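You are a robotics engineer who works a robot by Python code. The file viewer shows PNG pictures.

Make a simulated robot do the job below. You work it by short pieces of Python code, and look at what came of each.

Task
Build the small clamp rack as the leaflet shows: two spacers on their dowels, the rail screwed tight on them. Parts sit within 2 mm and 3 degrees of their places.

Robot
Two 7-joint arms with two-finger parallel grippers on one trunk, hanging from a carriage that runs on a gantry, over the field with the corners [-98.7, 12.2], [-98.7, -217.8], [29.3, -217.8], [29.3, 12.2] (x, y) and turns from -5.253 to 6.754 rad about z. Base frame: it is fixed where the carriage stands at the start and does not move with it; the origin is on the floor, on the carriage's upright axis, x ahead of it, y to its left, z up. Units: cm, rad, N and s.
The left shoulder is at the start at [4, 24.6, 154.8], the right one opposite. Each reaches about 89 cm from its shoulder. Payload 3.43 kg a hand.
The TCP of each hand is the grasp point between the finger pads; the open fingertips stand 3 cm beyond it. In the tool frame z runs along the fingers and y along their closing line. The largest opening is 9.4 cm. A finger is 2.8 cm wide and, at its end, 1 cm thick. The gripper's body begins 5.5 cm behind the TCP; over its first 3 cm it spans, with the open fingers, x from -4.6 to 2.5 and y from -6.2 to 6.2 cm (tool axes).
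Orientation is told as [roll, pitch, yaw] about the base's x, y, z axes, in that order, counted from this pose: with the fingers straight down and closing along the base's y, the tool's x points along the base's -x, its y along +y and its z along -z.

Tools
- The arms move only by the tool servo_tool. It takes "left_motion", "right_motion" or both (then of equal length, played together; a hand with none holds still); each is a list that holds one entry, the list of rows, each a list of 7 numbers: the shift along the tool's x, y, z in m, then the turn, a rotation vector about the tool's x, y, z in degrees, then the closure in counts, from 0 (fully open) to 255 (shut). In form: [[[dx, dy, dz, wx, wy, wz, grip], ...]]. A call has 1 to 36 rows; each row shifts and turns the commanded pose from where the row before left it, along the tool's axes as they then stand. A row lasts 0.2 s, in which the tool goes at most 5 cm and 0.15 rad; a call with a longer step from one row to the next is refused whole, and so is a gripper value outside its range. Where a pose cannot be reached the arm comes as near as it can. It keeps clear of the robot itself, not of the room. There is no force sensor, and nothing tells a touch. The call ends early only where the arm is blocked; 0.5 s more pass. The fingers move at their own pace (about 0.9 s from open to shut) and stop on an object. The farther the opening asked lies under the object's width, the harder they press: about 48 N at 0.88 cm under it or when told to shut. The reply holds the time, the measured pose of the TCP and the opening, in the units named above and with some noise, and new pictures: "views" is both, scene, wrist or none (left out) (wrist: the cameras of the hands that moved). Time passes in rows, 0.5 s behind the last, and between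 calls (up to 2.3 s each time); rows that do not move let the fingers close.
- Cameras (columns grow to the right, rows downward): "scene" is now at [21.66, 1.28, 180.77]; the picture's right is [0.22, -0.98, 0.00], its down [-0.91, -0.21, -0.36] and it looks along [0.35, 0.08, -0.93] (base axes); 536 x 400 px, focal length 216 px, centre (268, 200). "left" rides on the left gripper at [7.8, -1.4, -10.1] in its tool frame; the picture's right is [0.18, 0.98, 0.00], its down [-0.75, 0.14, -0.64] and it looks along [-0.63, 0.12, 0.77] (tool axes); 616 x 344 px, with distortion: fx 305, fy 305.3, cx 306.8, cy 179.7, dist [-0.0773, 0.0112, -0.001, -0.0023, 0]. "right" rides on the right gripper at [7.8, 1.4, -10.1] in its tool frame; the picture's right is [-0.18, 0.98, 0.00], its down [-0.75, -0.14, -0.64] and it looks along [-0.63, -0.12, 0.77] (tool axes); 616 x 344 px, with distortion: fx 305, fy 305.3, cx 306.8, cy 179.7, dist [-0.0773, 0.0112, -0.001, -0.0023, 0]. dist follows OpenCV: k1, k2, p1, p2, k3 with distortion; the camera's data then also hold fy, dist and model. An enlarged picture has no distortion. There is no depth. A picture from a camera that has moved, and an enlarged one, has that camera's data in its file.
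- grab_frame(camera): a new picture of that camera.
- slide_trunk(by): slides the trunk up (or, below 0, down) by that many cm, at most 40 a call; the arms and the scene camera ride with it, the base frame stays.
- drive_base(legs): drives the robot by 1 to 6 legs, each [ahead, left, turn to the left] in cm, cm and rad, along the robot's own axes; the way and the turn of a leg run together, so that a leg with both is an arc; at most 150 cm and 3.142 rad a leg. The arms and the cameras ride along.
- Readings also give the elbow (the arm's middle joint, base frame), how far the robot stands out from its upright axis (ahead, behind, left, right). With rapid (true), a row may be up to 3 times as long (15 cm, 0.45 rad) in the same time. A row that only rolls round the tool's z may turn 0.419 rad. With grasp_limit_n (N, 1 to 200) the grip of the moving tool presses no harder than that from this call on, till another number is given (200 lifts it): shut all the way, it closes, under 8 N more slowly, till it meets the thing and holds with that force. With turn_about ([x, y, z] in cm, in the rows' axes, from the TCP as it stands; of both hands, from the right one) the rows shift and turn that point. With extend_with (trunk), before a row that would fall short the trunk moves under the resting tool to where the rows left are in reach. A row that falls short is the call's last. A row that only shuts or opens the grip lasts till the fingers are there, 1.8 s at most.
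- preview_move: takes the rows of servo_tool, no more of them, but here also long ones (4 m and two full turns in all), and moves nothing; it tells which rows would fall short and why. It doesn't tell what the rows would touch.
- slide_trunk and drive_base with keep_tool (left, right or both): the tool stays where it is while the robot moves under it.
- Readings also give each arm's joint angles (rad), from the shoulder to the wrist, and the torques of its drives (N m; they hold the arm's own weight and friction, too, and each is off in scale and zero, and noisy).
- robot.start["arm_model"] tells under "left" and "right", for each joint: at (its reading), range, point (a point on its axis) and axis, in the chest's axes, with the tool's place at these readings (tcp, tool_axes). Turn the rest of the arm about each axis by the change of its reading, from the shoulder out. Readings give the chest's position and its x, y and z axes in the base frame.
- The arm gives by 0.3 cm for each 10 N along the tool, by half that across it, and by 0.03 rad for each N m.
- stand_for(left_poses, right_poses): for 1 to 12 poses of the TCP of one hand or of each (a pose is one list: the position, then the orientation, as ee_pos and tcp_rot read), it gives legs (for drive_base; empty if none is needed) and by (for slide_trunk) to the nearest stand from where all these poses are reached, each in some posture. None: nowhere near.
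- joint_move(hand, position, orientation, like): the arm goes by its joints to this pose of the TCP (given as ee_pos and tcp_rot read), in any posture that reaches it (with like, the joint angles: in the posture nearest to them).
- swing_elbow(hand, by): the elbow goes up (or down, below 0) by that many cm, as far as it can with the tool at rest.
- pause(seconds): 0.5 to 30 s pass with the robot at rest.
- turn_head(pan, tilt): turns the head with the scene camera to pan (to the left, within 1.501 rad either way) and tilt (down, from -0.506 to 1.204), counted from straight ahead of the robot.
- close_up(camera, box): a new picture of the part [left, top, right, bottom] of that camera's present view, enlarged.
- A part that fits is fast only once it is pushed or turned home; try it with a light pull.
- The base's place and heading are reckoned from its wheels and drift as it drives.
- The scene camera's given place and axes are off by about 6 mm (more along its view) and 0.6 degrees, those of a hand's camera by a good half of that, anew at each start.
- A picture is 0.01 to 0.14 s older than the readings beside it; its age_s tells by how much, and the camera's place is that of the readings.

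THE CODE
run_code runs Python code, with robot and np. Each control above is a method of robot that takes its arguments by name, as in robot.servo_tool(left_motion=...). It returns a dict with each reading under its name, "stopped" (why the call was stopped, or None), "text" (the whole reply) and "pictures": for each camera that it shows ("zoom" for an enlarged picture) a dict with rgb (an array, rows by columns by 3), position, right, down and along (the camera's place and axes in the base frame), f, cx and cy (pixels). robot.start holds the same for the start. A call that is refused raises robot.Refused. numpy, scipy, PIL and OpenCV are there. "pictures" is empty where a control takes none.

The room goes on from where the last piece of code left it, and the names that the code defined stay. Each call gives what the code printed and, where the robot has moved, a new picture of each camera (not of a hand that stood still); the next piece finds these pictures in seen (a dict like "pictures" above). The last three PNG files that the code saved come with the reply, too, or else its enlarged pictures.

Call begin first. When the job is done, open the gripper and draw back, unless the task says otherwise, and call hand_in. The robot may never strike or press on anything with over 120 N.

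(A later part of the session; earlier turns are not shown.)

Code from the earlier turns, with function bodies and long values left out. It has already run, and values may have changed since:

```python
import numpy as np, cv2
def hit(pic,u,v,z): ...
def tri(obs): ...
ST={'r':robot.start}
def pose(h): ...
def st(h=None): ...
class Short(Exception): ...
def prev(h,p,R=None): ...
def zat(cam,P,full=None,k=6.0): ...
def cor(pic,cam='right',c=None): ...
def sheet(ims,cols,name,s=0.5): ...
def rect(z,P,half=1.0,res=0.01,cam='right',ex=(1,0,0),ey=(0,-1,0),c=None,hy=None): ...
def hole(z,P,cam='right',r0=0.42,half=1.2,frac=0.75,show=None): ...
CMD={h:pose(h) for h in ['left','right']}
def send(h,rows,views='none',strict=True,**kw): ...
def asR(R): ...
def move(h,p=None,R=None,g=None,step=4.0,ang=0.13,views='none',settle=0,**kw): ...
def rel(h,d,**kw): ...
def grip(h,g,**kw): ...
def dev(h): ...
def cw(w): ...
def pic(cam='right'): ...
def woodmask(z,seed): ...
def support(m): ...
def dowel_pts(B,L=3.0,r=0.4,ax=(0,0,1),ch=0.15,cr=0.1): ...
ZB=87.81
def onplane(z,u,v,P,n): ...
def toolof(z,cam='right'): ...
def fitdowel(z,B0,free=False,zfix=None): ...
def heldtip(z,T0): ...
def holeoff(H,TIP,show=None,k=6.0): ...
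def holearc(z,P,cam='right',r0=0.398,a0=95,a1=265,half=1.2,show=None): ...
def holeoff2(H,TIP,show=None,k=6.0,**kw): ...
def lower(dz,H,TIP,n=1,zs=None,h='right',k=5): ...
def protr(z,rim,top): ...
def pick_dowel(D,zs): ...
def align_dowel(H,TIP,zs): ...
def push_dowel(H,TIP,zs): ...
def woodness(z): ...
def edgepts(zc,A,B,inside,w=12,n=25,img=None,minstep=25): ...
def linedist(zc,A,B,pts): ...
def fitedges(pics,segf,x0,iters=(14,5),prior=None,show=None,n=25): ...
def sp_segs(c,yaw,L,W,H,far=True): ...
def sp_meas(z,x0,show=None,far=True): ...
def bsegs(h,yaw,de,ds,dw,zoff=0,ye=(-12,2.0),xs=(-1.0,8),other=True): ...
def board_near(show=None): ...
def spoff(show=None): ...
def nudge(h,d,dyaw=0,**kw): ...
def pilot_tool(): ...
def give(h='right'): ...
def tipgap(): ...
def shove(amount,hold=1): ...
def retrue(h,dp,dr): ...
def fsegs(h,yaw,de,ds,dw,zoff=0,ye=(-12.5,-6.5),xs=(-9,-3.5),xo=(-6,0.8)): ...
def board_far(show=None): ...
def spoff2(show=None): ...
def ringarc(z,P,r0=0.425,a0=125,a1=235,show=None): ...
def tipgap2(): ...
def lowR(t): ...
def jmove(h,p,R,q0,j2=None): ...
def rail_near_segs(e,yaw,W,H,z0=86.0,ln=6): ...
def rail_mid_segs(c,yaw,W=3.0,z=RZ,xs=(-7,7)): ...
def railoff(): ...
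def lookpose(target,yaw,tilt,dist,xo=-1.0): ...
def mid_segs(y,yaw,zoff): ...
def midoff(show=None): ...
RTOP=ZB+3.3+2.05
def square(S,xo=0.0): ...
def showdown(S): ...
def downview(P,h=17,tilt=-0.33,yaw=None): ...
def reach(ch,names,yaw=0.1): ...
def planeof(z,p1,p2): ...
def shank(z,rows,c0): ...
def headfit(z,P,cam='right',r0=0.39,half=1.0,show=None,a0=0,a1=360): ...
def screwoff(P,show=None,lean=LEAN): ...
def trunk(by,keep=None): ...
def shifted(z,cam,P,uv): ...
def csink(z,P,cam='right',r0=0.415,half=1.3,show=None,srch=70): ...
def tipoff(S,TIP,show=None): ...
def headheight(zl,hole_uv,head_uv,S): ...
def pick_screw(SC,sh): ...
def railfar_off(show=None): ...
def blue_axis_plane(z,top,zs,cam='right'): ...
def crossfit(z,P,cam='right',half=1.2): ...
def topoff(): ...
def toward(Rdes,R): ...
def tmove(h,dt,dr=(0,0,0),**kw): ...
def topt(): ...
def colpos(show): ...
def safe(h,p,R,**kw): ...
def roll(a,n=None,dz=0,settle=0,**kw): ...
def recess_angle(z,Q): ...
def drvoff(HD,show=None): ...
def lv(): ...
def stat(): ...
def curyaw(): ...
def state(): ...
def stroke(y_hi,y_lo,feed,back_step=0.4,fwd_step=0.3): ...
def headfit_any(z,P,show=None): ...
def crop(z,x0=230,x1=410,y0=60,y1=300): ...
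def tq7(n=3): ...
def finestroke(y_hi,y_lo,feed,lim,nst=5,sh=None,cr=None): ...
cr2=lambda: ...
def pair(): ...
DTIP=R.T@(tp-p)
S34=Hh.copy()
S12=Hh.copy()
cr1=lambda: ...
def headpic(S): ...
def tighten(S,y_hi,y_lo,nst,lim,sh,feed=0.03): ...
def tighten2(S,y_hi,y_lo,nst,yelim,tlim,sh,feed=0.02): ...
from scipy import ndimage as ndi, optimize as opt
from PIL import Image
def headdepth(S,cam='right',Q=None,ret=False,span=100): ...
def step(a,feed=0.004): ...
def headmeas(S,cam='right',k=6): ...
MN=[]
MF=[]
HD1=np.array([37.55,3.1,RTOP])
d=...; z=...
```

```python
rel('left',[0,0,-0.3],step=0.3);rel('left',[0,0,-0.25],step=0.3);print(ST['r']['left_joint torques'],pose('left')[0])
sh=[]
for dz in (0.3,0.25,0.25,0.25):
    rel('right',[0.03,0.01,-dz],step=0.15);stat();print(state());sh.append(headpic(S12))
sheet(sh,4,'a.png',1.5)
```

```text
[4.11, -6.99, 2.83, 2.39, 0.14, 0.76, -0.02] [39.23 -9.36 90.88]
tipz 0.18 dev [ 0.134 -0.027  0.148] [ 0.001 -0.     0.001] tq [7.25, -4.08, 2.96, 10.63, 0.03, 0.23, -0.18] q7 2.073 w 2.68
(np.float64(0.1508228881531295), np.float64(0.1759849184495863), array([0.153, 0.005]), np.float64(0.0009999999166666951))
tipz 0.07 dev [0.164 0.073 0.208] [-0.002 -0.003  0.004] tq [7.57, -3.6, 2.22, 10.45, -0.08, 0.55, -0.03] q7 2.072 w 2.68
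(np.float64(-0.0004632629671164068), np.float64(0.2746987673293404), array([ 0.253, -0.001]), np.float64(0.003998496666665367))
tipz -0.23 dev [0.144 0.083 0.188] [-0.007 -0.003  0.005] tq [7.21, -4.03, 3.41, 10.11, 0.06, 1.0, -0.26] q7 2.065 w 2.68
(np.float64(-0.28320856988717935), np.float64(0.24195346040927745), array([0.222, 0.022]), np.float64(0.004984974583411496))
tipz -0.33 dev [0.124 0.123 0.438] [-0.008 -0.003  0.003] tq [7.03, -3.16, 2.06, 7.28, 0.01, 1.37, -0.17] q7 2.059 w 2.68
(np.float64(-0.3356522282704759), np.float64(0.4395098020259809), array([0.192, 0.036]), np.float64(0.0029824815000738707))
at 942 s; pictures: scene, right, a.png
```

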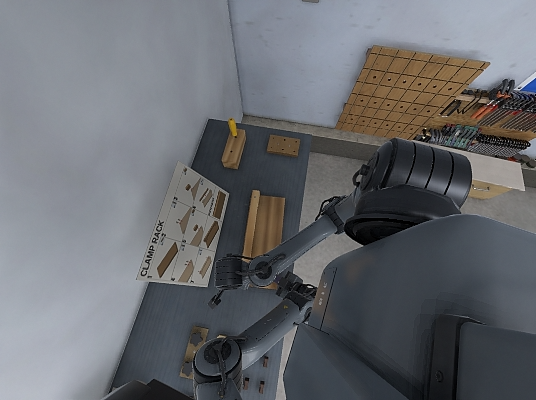

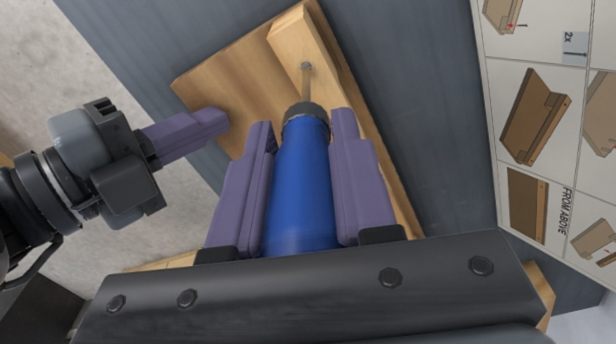

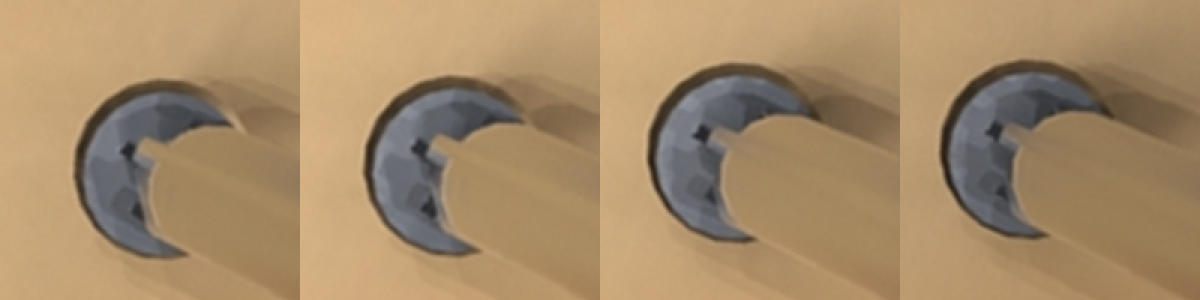

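```python
rel('right',[0.03,0,-0.4],step=0.2);rel('right',[0,0,-0.4],step=0.2);print(state(),ST['r']['right_joint torques'])
def notch(S,a_exp):
    z=zat('right',S,k=6);p,R=toolof(z);q=p+R@DTIP;Q=[q[0],q[1],RTOP];res=0.004
    im=rect(z,Q,0.7,res).astype(float);n=im.shape[0]//2
    d=np.array(Q)-np.array(z['position']);u=-np.array([d[0],-d[1]])/np.hypot(d[0],d[1])
    lum=ndi.gaussian_filter(im.mean(2),0.7);br=ndi.gaussian_filter(im[...,2]-im[...,0],1.0);c=np.array([n,n],float)
    for it in range(3):
        a0=np.arctan2(u[1],u[0]);P1=[]
        for a in a0+np.radians(np.arange(-100,101,4)):
            rr=np.arange(65,135,0.25);xs=c[0]+rr*np.cos(a);ys=c[1]+rr*np.sin(a);B=ndi.map_coordinates(br,[ys,xs],order=1);i=np.argmin(np.gradient(B));P1.append([xs[i],ys[i]])
        P=np.array(P1);c=opt.least_squares(lambda v:np.hypot(P[:,0]-v[0],P[:,1]-v[1])-97,c,loss='soft_l1',f_scale=0.7).x
    A=a_exp+np.arange(-30,31,1.0);prof=[]
    for a in np.radians(A):
        rr=np.arange(48,58,0.5);prof.append(ndi.map_coordinates(lum,[c[1]-rr*np.sin(a),c[0]+rr*np.cos(a)],order=1).mean())
    prof=np.array(prof);w=np.clip((prof.min()+np.median(prof))/2-prof,0,None);ang=(w*A).sum()/w.sum()
    out=im.astype(np.uint8).copy();cv2.line(out,(int(c[0]),int(c[1])),(int(c[0]+90*np.cos(np.radians(ang))),int(c[1]-90*np.sin(np.radians(ang)))),(0,255,0),1)
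    cv2.putText(out,'%.1f'%ang,(3,25),0,0.8,(255,0,0),2)
    return ang,out
a0,o=notch(S12,145);sh=[o];print(a0);A_=[a0]
for k in range(6):
    t,ye=step(0.06,feed=0.0);a,o=notch(S12,A_[-1]);A_.append(a);sh.append(o);print('     notch %.1f'%a)
    h,g,_,_=state()
    if ye>0.04 or h>-0.17 or g>1.42: break
sheet(sh,4,'a.png',0.9)
```

```text
(np.float64(-0.29000444797387104), np.float64(1.2851575823226256), array([0.138, 0.022]), np.float64(0.003972961000227816)) [1.36, 1.41, 1.41, -0.36, 0.03, 1.75, -0.19]
120.90342241630114
  yaw -0.30 tq [0.62 0.55 0.55] yawerr [0.032 0.032] tip -0.32 give 1.26 lat [0.114 0.004] w 2.68
     notch 98.3
  yaw -0.36 tq [-0.28  1.22  1.33] yawerr [0.038 0.038] tip -0.33 give 1.25 lat [0.191 0.04 ] w 2.66
     notch 75.0
  yaw -0.42 tq [-0.02  1.65 -0.44] yawerr [0.033 0.032] tip -0.16 give 1.41 lat [0.147 0.   ] w 2.70
     notch 48.1
at 950 s; pictures: scene, right, a.png
```

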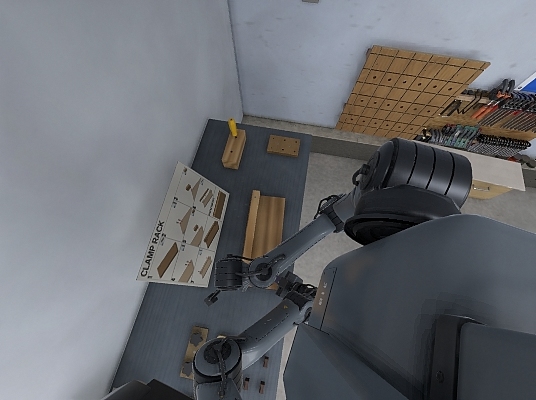

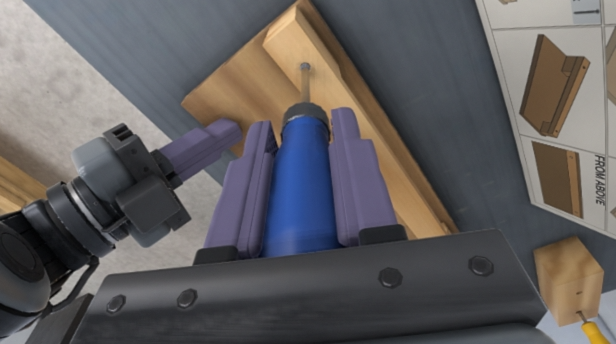

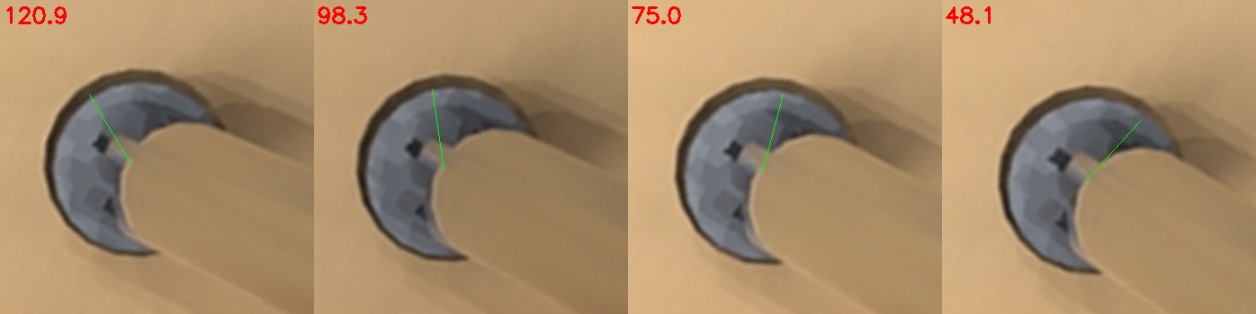

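```python
roll(-0.08,n=1)
rel('right',[0,0,1.6],step=0.6);print(state())
rel('right',[0,0,2.8],step=1.5,settle=1);print(state())
m=headmeas(np.array(S12))
rel('left',[0,0,2.0],step=0.7);print(dev('left'),dev('right'))
sheet([m[0]],1,'a.png',2)
```

```text
(np.float64(0.17517191723543135), np.float64(0.15033394753193363), array([ 0.175, -0.145]), np.float64(0.001999998499999513))
(np.float64(2.9492301109149537), np.float64(0.1243921412114446), array([ 0.139, -0.055]), np.float64(0.001999998499999513))
Q [37.376  3.083 93.16 ] rim r 0.405 shift [ 0.029 -0.026] t [ 0.262 -0.15 ] ang -37.9
(array([0.06, 0.02, 0.32]), array([0., 0., 0.])) (array([ 0.024, -0.127,  0.128]), array([ 0.003, -0.001,  0.002]))
at 953 s; pictures: scene, right, left, a.png
```

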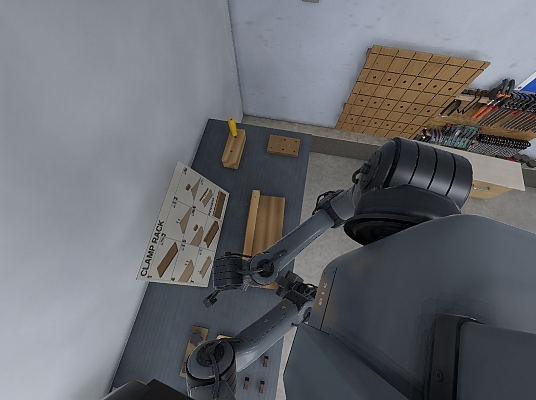

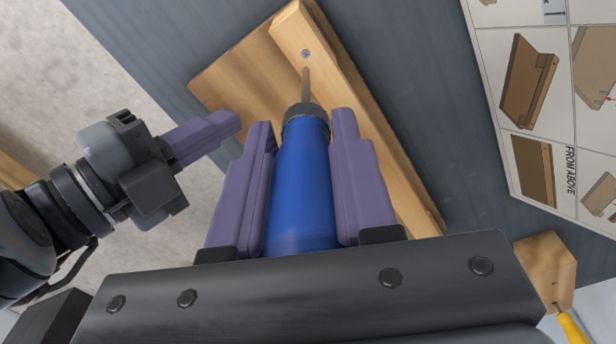

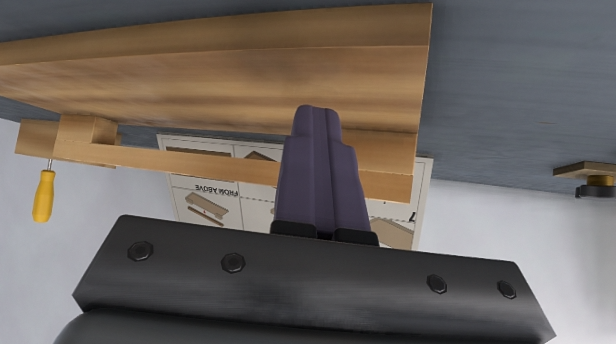

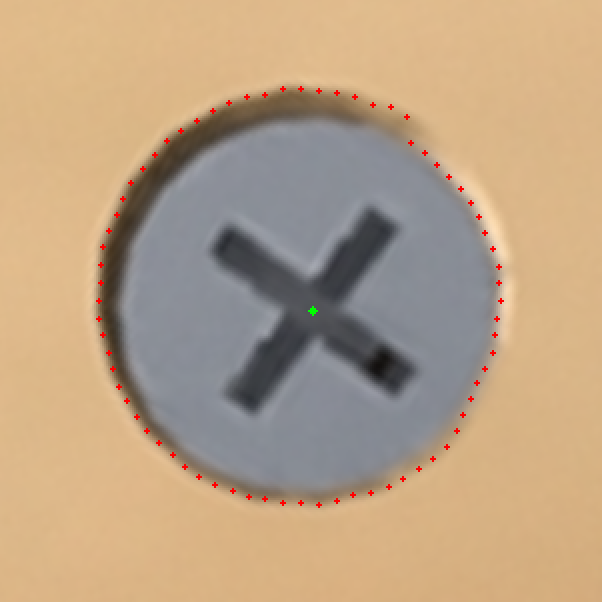

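```python
print(curyaw())
rel('right',[0,0,1.2])
safe('right',[46,3.5,110.5],[0,0,-0.4],step=3)
safe('right',[58,4.5,110.5],[0,0,-0.7],step=3)
safe('right',[71,5.6,110.0],[0,0,-0.87],step=3)
safe('right',[71,5.6,108.2],[0,0,-0.87],step=3,settle=1);st('right')
HD2=np.array([71.0,5.65,RTOP]);d,z=drvoff(HD2)
rel('right',[0.7*d[0],0.7*d[1],d[2]+0.65],settle=1);d,z=drvoff(HD2)
for i in range(7):
    if np.hypot(*d[:2])<0.05: break
    rel('right',[0.55*d[0],0.55*d[1],-0.02],settle=1);d,z=drvoff(HD2)
Image.fromarray(cv2.resize(z['rgb'][80:300,200:420],None,fx=3,fy=3,interpolation=cv2.INTER_CUBIC)).save('a.png')
rel('left',[0,0,-1.3],step=0.7);print(ST['r']['left_joint torques'],pose('left')[0])
for k in range(2):
    rel('left',[0,0,-0.35],step=0.3);print(ST['r']['left_joint torques'],pose('left')[0])
```

```text
-0.3400000000000001
right [71.14, 5.65, 108.22] [-0.002, 0.002, -0.87] w 2.66 q [-0.143, 0.253, 0.012, 1.929, 0.88, -1.901, 1.422] tq [10.31, 7.4, 2.95, 10.34, 0.01, 0.22, -0.08] el [61.04, -26.25, 121.89]
t 958.9 base [27.68, -22.7, 1.381] chest [27.92, -22.44, 154.76]
head [71.082  5.533 93.16 ] r 0.402 e 0.005 72 off [-0.22  -0.139 -1.849] recess 0.339 yaw -0.869 cam-cmd [0.17  0.091 0.146]
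head [70.897  5.719 93.16 ] r 0.400 e 0.005 67 off [-0.081  0.122 -0.464] recess 0.320 yaw -0.870 cam-cmd [ 0.038  0.108 -0.04 ]
head [70.894  5.722 93.16 ] r 0.400 e 0.004 67 off [-0.065  0.129 -0.466] recess 0.312 yaw -0.870 cam-cmd [ 0.064  0.039 -0.018]
head [70.904  5.523 93.16 ] r 0.402 e 0.005 56 off [-0.026 -0.004 -0.544] recess 0.319 yaw -0.870 cam-cmd [ 0.064 -0.066  0.08 ]
[6.22, -9.08, 4.75, 3.73, 0.53, -0.49, -0.02] [39.16 -9.38 91.18]
[5.39, -10.19, 4.45, 3.44, 0.61, -0.46, -0.01] [39.26 -9.48 90.9 ]
[4.91, -9.36, 4.13, 3.3, 0.48, -0.34, 0.0] [39.28 -9.48 90.85]
at 962 s; pictures: scene, right, left, a.png
```

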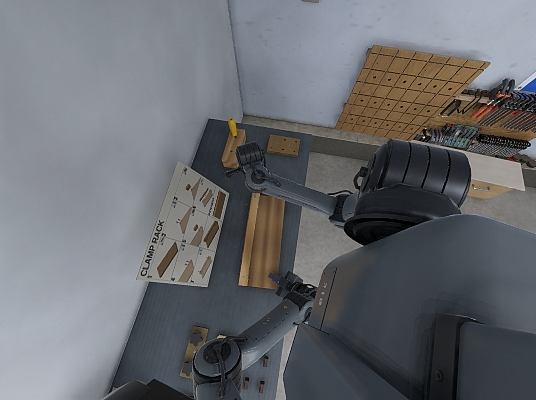

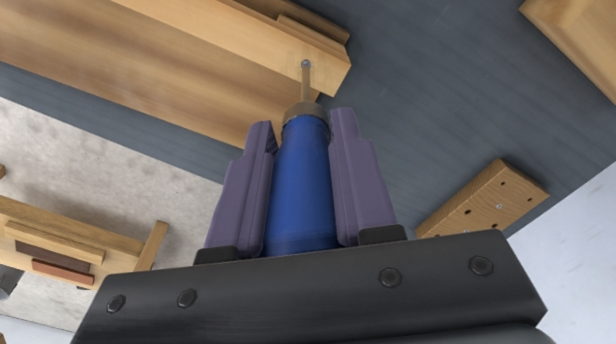

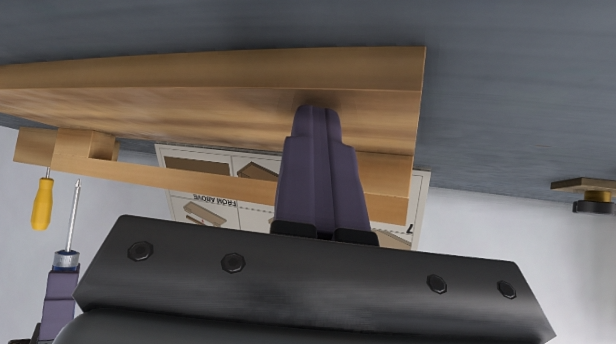

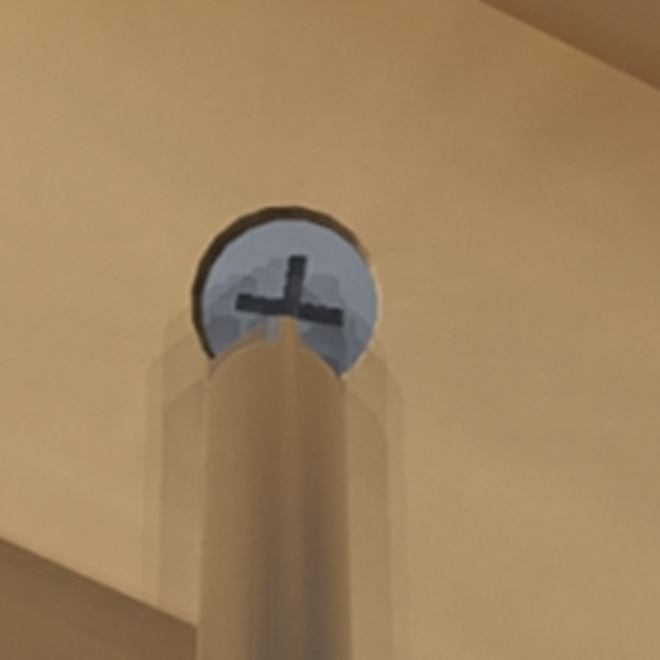

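```python
rel('left',[0,0,-0.3],step=0.3);rel('left',[0,0,-0.15],step=0.3);print(ST['r']['left_joint torques'],pose('left')[0],dev('left'))
sh=[]
for dz in (0.4,0.25,0.25,0.25):
    rel('right',[0.0,0.0,-dz],step=0.15);stat();print(state());sh.append(headpic(S34))
sheet(sh,4,'a.png',1.5)
```

```text
!! ["left hand out of reach, approached as far as the arm can: row 1 (row 1: the arm would meet the robot's body; short by 0.3 cm and 0.0 rad)"] None
Traceback (most recent call last):
  File "code160", line 1, in <module>
    rel('left',[0,0,-0.3],step=0.3);rel('left',[0,0,-0.15],step=0.3);print(ST['r']['left_joint torques'],pose('left')[0],dev('left'))
    ~~~^^^^^^^^^^^^^^^^^^^^^^^^^^^^
  File "code23", line 48, in rel
    def rel(h,d,**kw): return move(h,CMD[h][0]+np.array(d,float),**kw)
                              ~~~~^^^^^^^^^^^^^^^^^^^^^^^^^^^^^^^^^^^^
  File "code23", line 47, in move
    return send(h,rows_between(p0,Ra,p,R,g,step,ang)+[[0,0,0,0,0,0,int(g)]]*settle,views,**kw)
  File "code23", line 38, in send
    if strict: raise Short(str(bad))
               ^^^^^^^^^^^^^^^^^^^^^
Short: ["left hand out of reach, approached as far as the arm can: row 1 (row 1: the arm would meet the robot's body; short by 0.3 cm and 0.0 rad)"]
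at 963 s; pictures: scene
```

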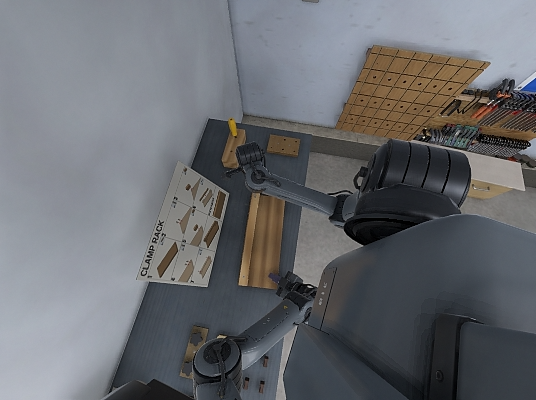

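```python
st('left');print(CMD['left'])
PH=np.array([39.85,-7.3,ZB])
p,R=pose('left');print('tip',p+3*R[:,2])
for dx,dy,yaw,tilt in [(0,0,1.2,0.8),(0,0.7,1.2,0.8),(0,0.5,1.1,0.75),(0,0.5,1.0,0.7),(1,0.5,1.2,0.7),(2,1,1.1,0.7)]:
    pl,Rl=lookpose(PH+[dx,dy,0.3],yaw,tilt,3.0,xo=0);print(dx,dy,yaw,tilt,pl);prev('left',pl,Rl)
```

```text
left [39.27, -9.49, 90.85] [-0.008, -0.81, 1.209] w 0.01 q [0.618, -0.267, -2.559, 1.3, -0.187, -1.522, 2.588] tq [5.13, -9.19, 4.35, 3.38, 0.42, -0.29, -0.02] el [18.02, 0.66, 127.09]
t 962.7 base [27.69, -22.7, 1.381] chest [27.93, -22.44, 154.76]
(array([39.27, -9.49, 90.85]), array([[-0.244, -0.933,  0.264],
       [-0.645,  0.359,  0.675],
       [-0.724, -0.006, -0.689]]))
tip [40.062 -7.466 88.782]
0 0 1.2 0.8 [39.07  -9.306 90.2  ]
every row is in reach
0 0.7 1.2 0.8 [39.07  -8.606 90.2  ]
every row is in reach
0 0.5 1.1 0.75 [38.922 -8.622 90.305]
left hand would fall short: row 1 (row 1: joint 3 at its end (1 is at the shoulder); short by 0.4 cm and 0.052 rad; another posture of the arm reaches the last pose; with extend_with the robot looks for a place from which the rows are in reach)
0 0.5 1.0 0.7 [38.806 -8.426 90.405]
left hand would fall short: row 2 (row 2: joint 3 at its end (1 is at the shoulder); short by 0.5 cm and 0.087 rad; another posture of the arm reaches the last pose; with extend_with the robot looks for a place from which the rows are in reach)
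1 0.5 1.2 0.7 [40.15  -8.601 90.405]
every row is in reach
2 1 1.1 0.7 [40.973 -8.022 90.405]
every row is in reach
at 963 s; pictures: scene
```

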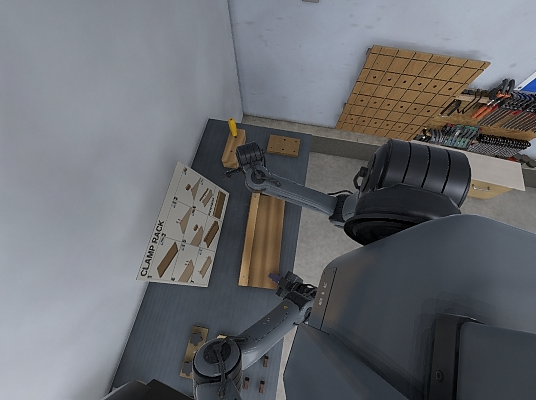

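```python
rel('left',[0,0,2.0],step=0.7,settle=1);print(dev('left'));CMD['left']=pose('left')
pl,Rl=lookpose(PH+[1,0.7,1.0],1.2,0.75,3.0,xo=0)
safe('left',pl+[0,0,1.2],Rl,step=1,settle=1);st('left');d0=dev('left')[0];print(d0)
rel('left',[0,0,-0.7],step=0.4)
for i in range(7):
    rel('left',[0,0,-0.25],step=0.3);print(pose('left')[0],dev('left')[0]-d0,ST['r']['left_joint torques'])
    if (dev('left')[0]-d0)[2]>0.42: break
```

```text
(array([-0.18, -0.03, -0.06]), array([-0.001, -0.   , -0.002]))
left [40.17, -8.65, 92.35] [-0.003, -0.75, 1.205] w 0.01 q [0.653, -0.216, -2.45, 1.375, -0.218, -1.503, 2.522] tq [6.91, -8.85, 5.15, 3.62, 0.48, -0.39, -0.05] el [16.65, 1.97, 127.11]
t 964.3 base [27.69, -22.7, 1.381] chest [27.94, -22.43, 154.76]
[ 0.061 -0.144  0.145]
[40.04 -8.4  91.2 ] [-0.13  0.25 -0.2 ] [6.42, -9.82, 4.81, 3.79, 0.59, -0.4, 0.01]
[40.13 -8.51 90.98] [-0.04  0.14 -0.17] [5.92, -9.72, 4.68, 3.57, 0.6, -0.47, 0.0]
[40.12 -8.49 90.94] [-0.05  0.16  0.04] [6.52, -8.28, 3.84, 2.49, 0.52, 0.28, 0.01]
[40.12 -8.51 90.93] [-0.05  0.14  0.28] [3.64, -7.3, 2.88, 1.8, 0.32, 1.36, 0.05]
[40.18 -8.56 90.98] [0.01 0.09 0.58] [2.02, -5.18, 1.42, 0.78, 0.0, 2.61, 0.08]
at 967 s; pictures: scene, left
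```

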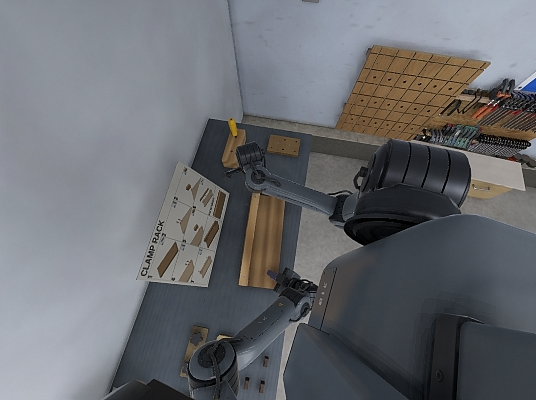

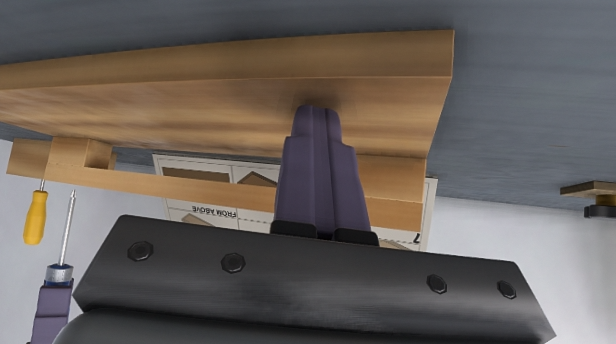

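```python
d,z=drvoff(HD2)
for i in range(4):
    if np.hypot(*d[:2])<0.06: break
    rel('right',[0.55*d[0],0.55*d[1],-0.02],settle=1);d,z=drvoff(HD2)
sh=[]
for dz in (0.4,0.25,0.25,0.25):
    rel('right',[0.0,0.0,-dz],step=0.15);stat();print(state());sh.append(headpic(S34))
sheet(sh,4,'a.png',1.5)
```

```text
head [71.031  5.556 93.16 ] r 0.405 e 0.007 51 off [ 0.025 -0.152 -0.647] recess 0.268 yaw -0.871 cam-cmd [0.138 0.1   0.183]
head [71.107  5.534 93.16 ] r 0.404 e 0.005 53 off [ 0.02  -0.062 -0.609] recess 0.318 yaw -0.869 cam-cmd [0.189 0.066 0.165]
head [71.129  5.602 93.16 ] r 0.403 e 0.005 56 off [ 0.024  0.021 -0.539] recess 0.325 yaw -0.869 cam-cmd [0.179 0.075 0.115]
tipz 0.15 dev [ 0.15  -0.004  0.189] [0.    0.003 0.   ] tq [10.19, 6.53, 2.14, 10.53, 0.02, 0.15, -0.03] q7 1.388 w 2.66
(np.float64(0.18257165052173718), np.float64(0.15861938605817727), array([0.141, 0.053]), np.float64(2.000000000038961e-06))
tipz -0.01 dev [0.07  0.136 0.149] [-0.001  0.002  0.   ] tq [8.56, 5.77, 2.67, 9.91, -0.11, 0.19, -0.14] q7 1.386 w 2.66
(np.float64(-0.04416668858240769), np.float64(0.1818810469540324), array([0.024, 0.112]), np.float64(5.989172792491243e-17))
tipz -0.29 dev [0.04  0.116 0.239] [-0.004 -0.007  0.001] tq [10.46, 4.76, 1.93, 10.31, -0.03, -0.26, -0.23] q7 1.389 w 2.66
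(np.float64(-0.264208699051494), np.float64(0.21183903648494606), array([0.161, 0.106]), np.float64(0.001011993916675022))
tipz -0.29 dev [0.11  0.066 0.499] [-0.007 -0.004  0.002] tq [7.93, 3.54, 1.07, 5.6, 0.02, 0.1, -0.08] q7 1.393 w 2.66
(np.float64(-0.2594536722058649), np.float64(0.4665940633305752), array([0.22 , 0.009]), np.float64(0.001991988666666451))
at 972 s; pictures: scene, right, a.png
```

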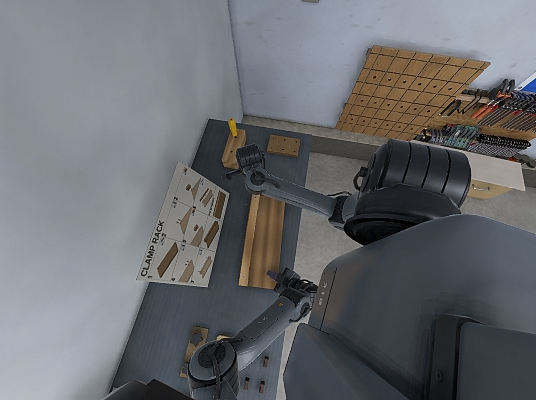

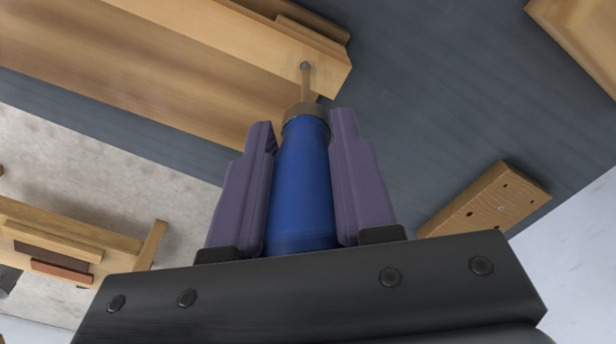

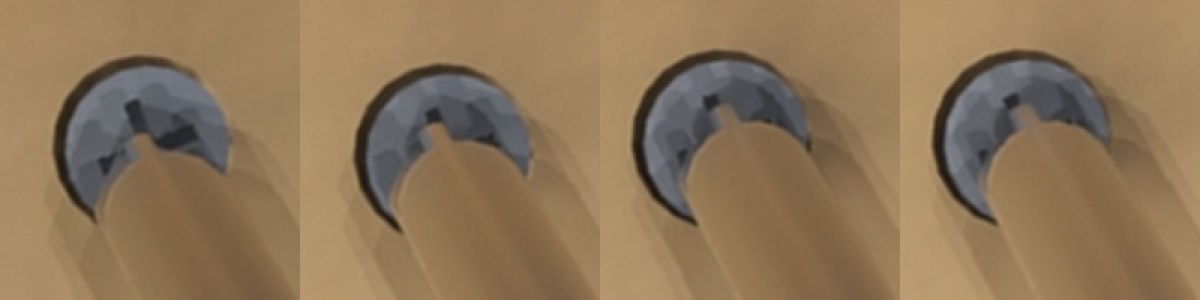

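```python
rel('right',[0.04,0,-0.4],step=0.2);rel('right',[0,0,-0.38],step=0.2);print(state(),ST['r']['right_joint torques'])
sh=[headpic(S34)]
try:
  for k in range(5):
    t,ye=step(0.055,feed=0.0);sh.append(headpic(S34))
    h,g,_,_=state()
    if ye>0.04 or h>-0.18 or g>1.38: break
except Short as e: print('short',e)
sheet(sh,6,'a.png',1.2)
```

```text
(np.float64(-0.2839965915976421), np.float64(1.2220511439388133), array([0.221, 0.12 ]), np.float64(0.0009519826668632199)) [1.9, 1.21, 0.88, 1.27, 0.01, 1.17, -0.22]
  yaw -0.93 tq [0.68 0.71 0.16] yawerr [0.034 0.03 ] tip -0.30 give 1.21 lat [0.163 0.133] w 2.71
  yaw -0.98 tq [0.53 0.05 1.48] yawerr [0.03 0.03] tip -0.32 give 1.19 lat [0.219 0.143] w 2.72
  yaw -1.04 tq [0.82 0.26 1.06] yawerr [0.027 0.032] tip -0.25 give 1.25 lat [0.191 0.262] w 2.72
  yaw -1.09 tq [-0.28  1.28  1.14] yawerr [0.038 0.04 ] tip -0.16 give 1.34 lat [0.214 0.14 ] w 2.72
  yaw -1.15 tq [ 0.56 -0.25  1.46] yawerr [0.032 0.038] tip -0.17 give 1.34 lat [0.243 0.169] w 2.72
at 986 s; pictures: scene, right, a.png
```

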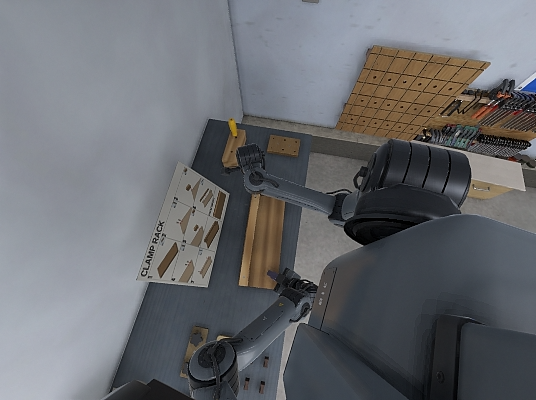

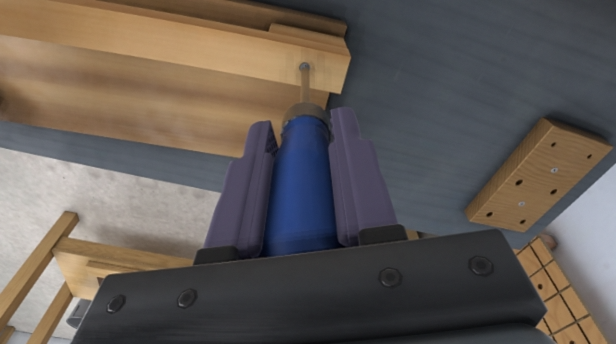

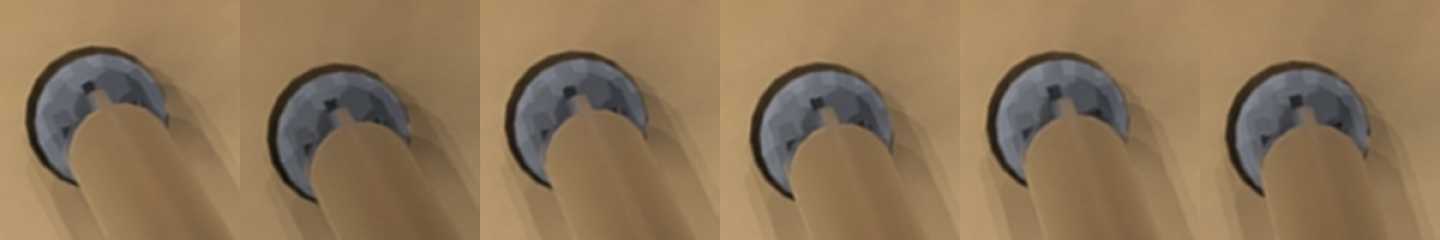

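```python
roll(-0.08,n=1)
rel('right',[0,0,1.6],step=0.6);print(state())
rel('right',[0,0,3.8],step=1.5,settle=1);print(state())
m=headmeas(np.array(S34))
rel('left',[0,0,2.5],step=0.7);print(dev('left'),dev('right'))
sheet([m[0]],1,'a.png',2)
```

```text
(np.float64(0.08393210864379341), np.float64(-0.010020155819745469), array([0.079, 0.105]), np.float64(0.0009989995833331322))
(np.float64(4.088712236638315), np.float64(0.19475997217477925), array([-0.166,  0.25 ]), np.float64(0.000997998583333101))
Q [70.981  5.695 93.16 ] rim r 0.409 shift [ 0.035 -0.013] t [ 0.103 -0.277] ang 10.3
(array([-0.089,  0.076,  0.065]), array([ 0.001, -0.004,  0.002])) (array([-0.12 ,  0.116,  0.249]), array([ 0.003, -0.002,  0.001]))
at 990 s; pictures: scene, right, left, a.png
```

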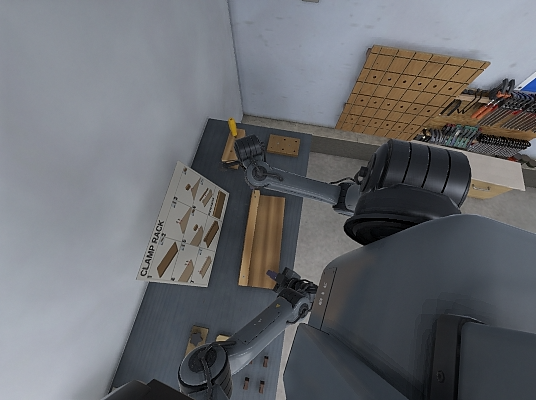

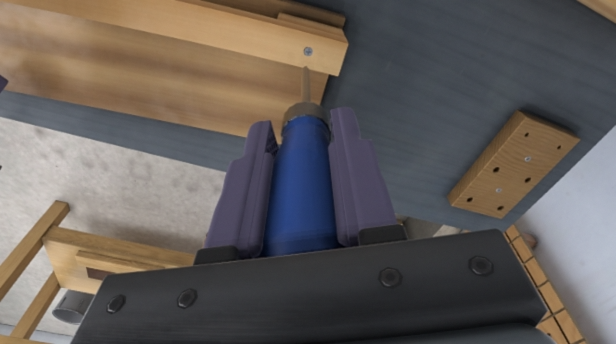

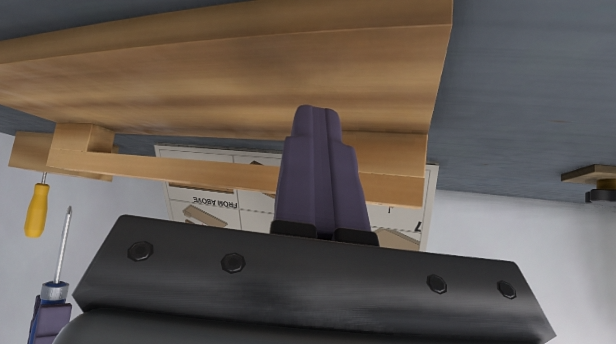

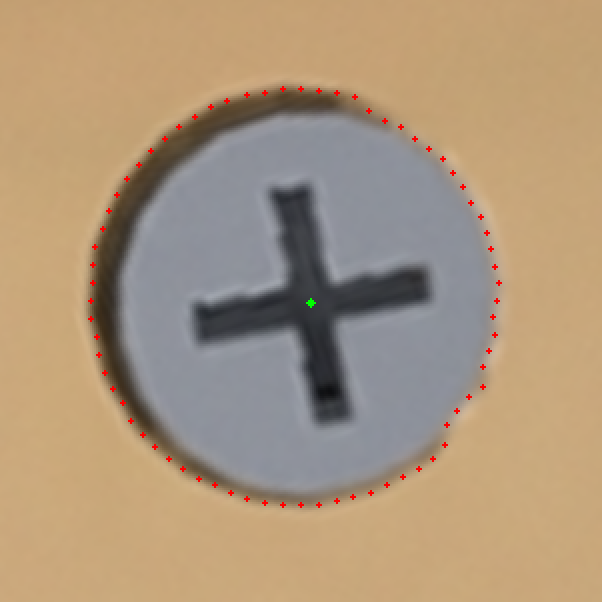

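```python
rel('left',[0,-1,6],step=2)
safe('right',[78,5,111],[0,0,-0.5],step=3)
safe('right',[90,14,111],[0,0,-0.1],step=3,settle=1);st('right')
DH=np.array([92.0,21.65,93.45])
z=zat('right',DH,k=4);Image.fromarray(z['rgb']).save('a.png')
```

```text
right [90.29, 14.2, 111.12] [0.0, -0.002, -0.099] w 2.71 q [0.361, 0.293, 0.389, 1.328, 0.522, -1.805, 0.499] tq [19.95, 12.73, 2.19, 10.94, -0.04, 0.05, -0.08] el [66.3, -11.41, 125.83]
t 994.0 base [27.68, -22.7, 1.381] chest [27.88, -22.43, 154.83]
at 994 s; pictures: scene, right, left, a.png
```

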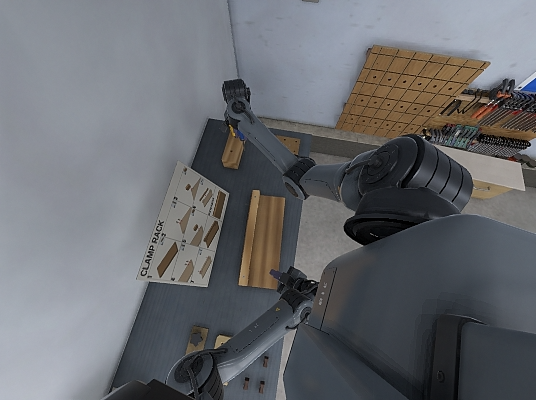

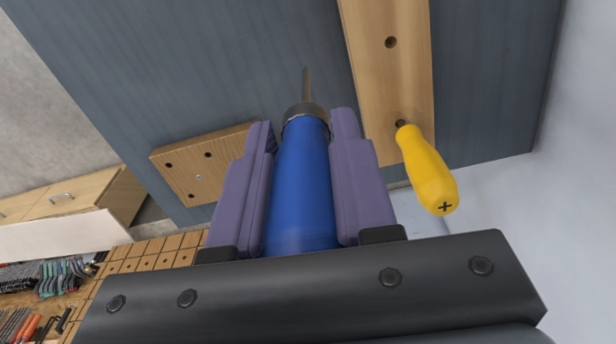

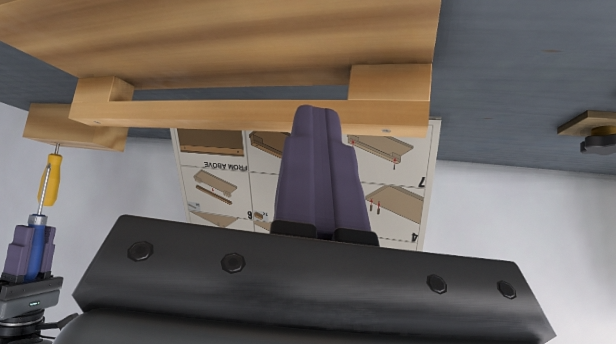

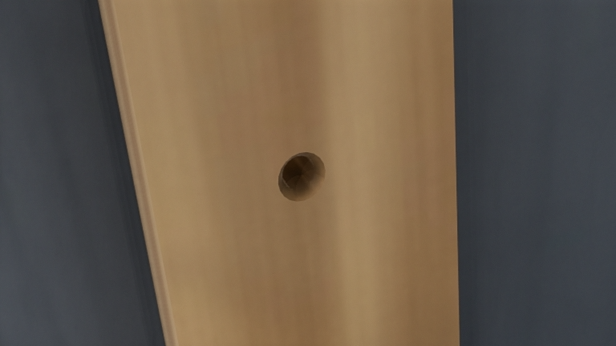

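```python
z0=z;H0=hit(cor(z0),302,177,93.45);print(H0)
safe('right',[H0[0],H0[1]-0.05,110.0],[0,0,0],step=2,settle=2);st('right')
z1=zat('right',H0,k=6);sh=[]
Q1,uv1,r1,e1=hole(z1,H0,r0=0.5,frac=0.88,show=sh);Q0,uv0,r0_,e0=hole(z0,H0,r0=0.5,frac=0.88,show=sh);print(Q0,r0_,e0,Q1,r1,e1)
print(tri([(cor(z0),*uv0),(cor(z1),*uv1)]))
p,R=toolof(z1);print('tip',p+R@DTIP)
sheet([z1['rgb']]+sh,3,'a.png',1)
```

```text
[91.931 21.726 93.45 ]
right [91.81, 21.62, 110.33] [0.001, 0.001, 0.002] w 2.71 q [0.614, 0.302, 0.358, 0.956, 0.426, -1.637, 0.492] tq [25.25, 10.97, 0.81, 10.47, 0.1, 0.08, -0.1] el [67.91, -4.78, 130.36]
t 995.5 base [27.68, -22.7, 1.381] chest [27.87, -22.44, 154.83]
[91.913 21.706 93.45 ] 0.5371650406063063 0.004336452150595491 [91.954 21.785 93.45 ] 0.5288619898008653 0.01071200748356084
(array([92.044, 21.768, 93.103]), [0.013682803378524535, 0.01368280337856088])
tip [91.998 21.817 97.034]
at 995 s; pictures: scene, right, a.png
```

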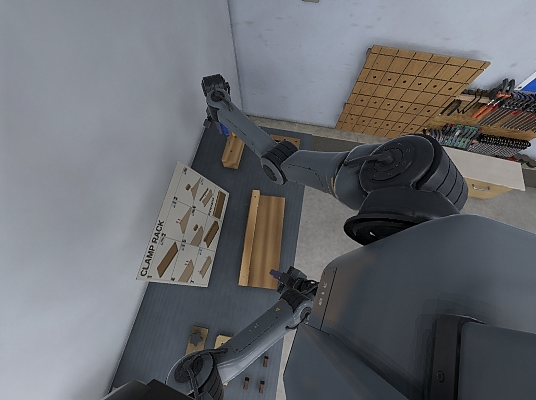

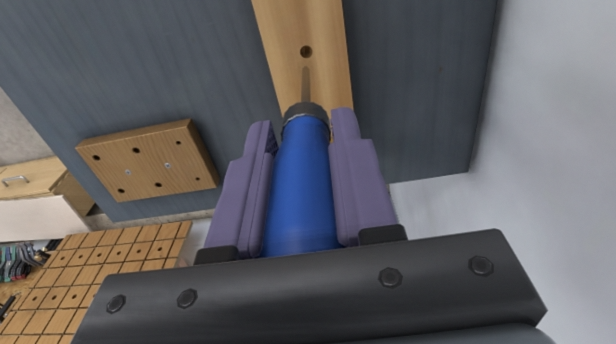

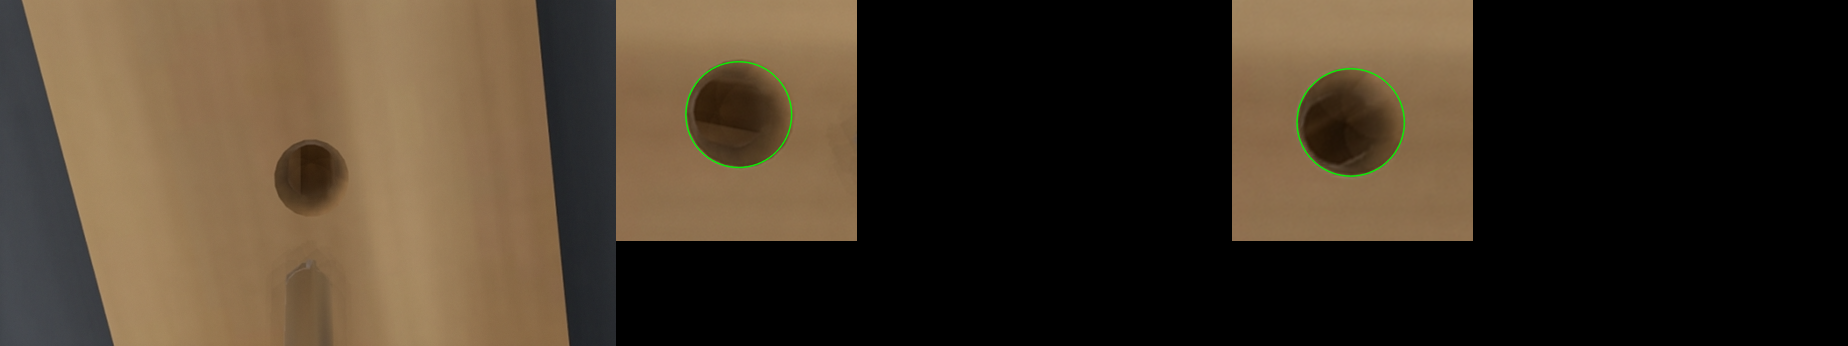

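```python
DH=np.array([92.0,21.77,93.3])
rel('right',[0,-0.03,-2.6],step=1,settle=2)
for i in range(4):
    z1=zat('right',DH,k=6);sh=[];p,R=toolof(z1);tip=p+R@DTIP
    try: Q1,uv1,r1,e1=hole(z1,DH,r0=0.5,frac=0.88,show=sh)
    except Exception as e: print(e);break
    d=Q1-tip;print(Q1,r1,e1,'tip',tip,'d',d)
    if np.hypot(*d[:2])<0.1 or e1>0.04: break
    rel('right',[0.6*d[0],0.6*d[1],0],settle=1)
sheet([z1['rgb']]+sh,2,'a.png',1.5)
```

```text
[92.075 21.476 93.3  ] 0.5345852541169882 0.006721887605298136 tip [92.417 21.653 94.278] d [-0.343 -0.177 -0.978]
[91.958 21.742 93.3  ] 0.5329342338429166 0.012248794864410115 tip [92.05  21.887 94.37 ] d [-0.092 -0.146 -1.07 ]
[91.861 21.772 93.3  ] 0.5161485996081857 0.01842225114291626 tip [91.941 21.732 94.226] d [-0.079  0.04  -0.926]
at 998 s; pictures: scene, right, a.png
```

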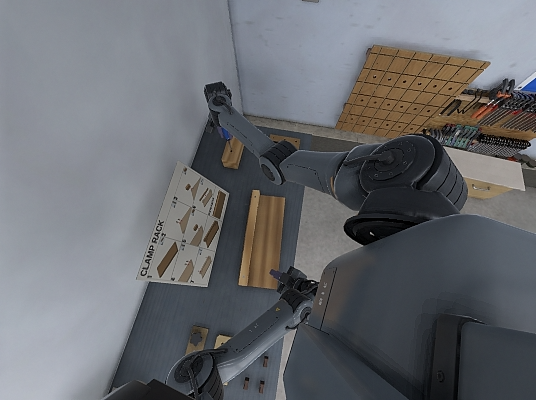

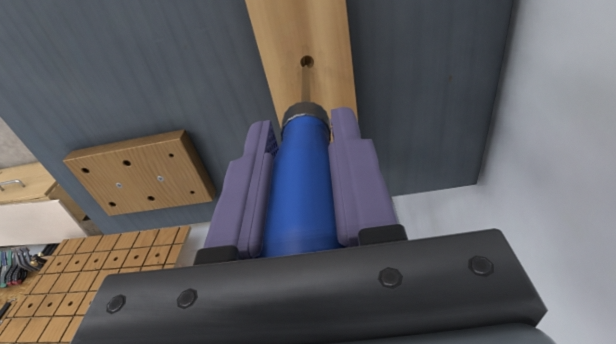

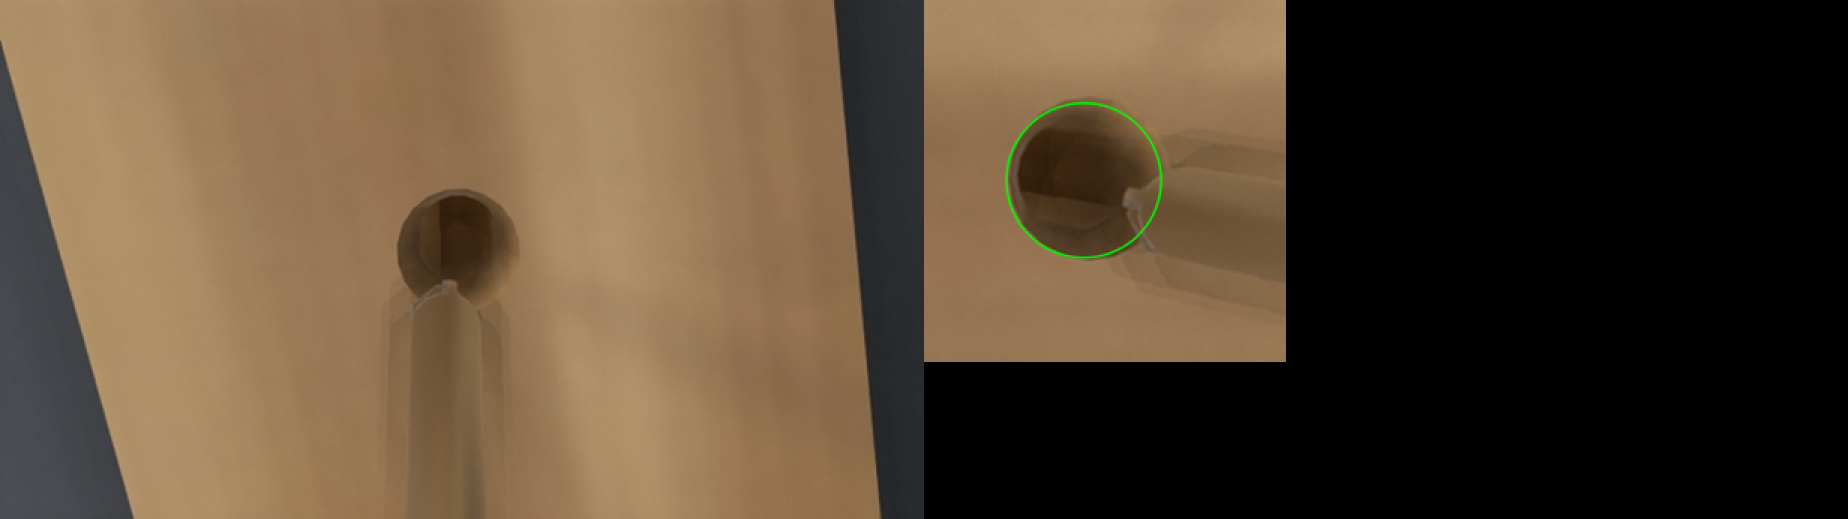

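```python
sh=[]
for dz in (0.8,0.6,0.6,0.8,1,1,1,0.8,0.5,0.3,0.25,0.25,0.25):
    rel('right',[0,0,-dz],step=0.5);h,g,lat,ye=state();print('tip %.2f give %.2f'%(h+RTOP,g),lat,ST['r']['right_joint torques'])
    if len(sh)<3 or g>0.45: sh.append(zat('right',DH,k=6)['rgb'][60:300,190:430])
    if g>0.45: break
sheet(sh,4,'a.png',1.3)
```

```text
tip 93.49 give 0.22 [ 0.235 -0.016] [25.24, 10.02, 0.34, 11.88, 0.02, 0.11, -0.11]
tip 92.82 give 0.16 [0.107 0.035] [26.83, 10.72, -0.15, 12.0, -0.05, 0.33, -0.25]
tip 92.37 give 0.31 [0.288 0.092] [25.01, 10.33, 0.19, 11.01, 0.05, 0.13, -0.06]
tip 91.46 give 0.20 [0.245 0.05 ] [25.69, 11.08, 0.86, 10.56, -0.11, -0.29, -0.06]
tip 90.44 give 0.17 [0.224 0.138] [25.95, 10.88, 0.27, 10.82, -0.11, -0.2, -0.11]
tip 89.45 give 0.19 [0.219 0.026] [25.46, 10.57, -0.16, 9.68, -0.16, -0.52, -0.08]
tip 88.46 give 0.19 [0.217 0.132] [25.19, 9.04, -0.74, 9.11, -0.02, -0.53, -0.1]
tip 87.71 give 0.24 [0.255 0.148] [24.21, 8.44, 0.71, 9.27, -0.06, -0.52, -0.1]
tip 87.20 give 0.24 [0.303 0.16 ] [24.66, 10.34, 0.32, 8.61, 0.07, -0.71, -0.19]
tip 86.79 give 0.12 [0.202 0.073] [24.85, 9.56, -0.19, 8.78, -0.09, -0.35, -0.07]
tip 86.72 give 0.30 [0.22 0.13] [23.68, 8.54, -0.2, 9.51, -0.04, -0.12, -0.08]
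tip 86.84 give 0.67 [0.31  0.098] [20.73, 7.93, 0.17, 6.83, -0.28, 0.74, -0.11]
at 1007 s; pictures: scene, right, a.png
```

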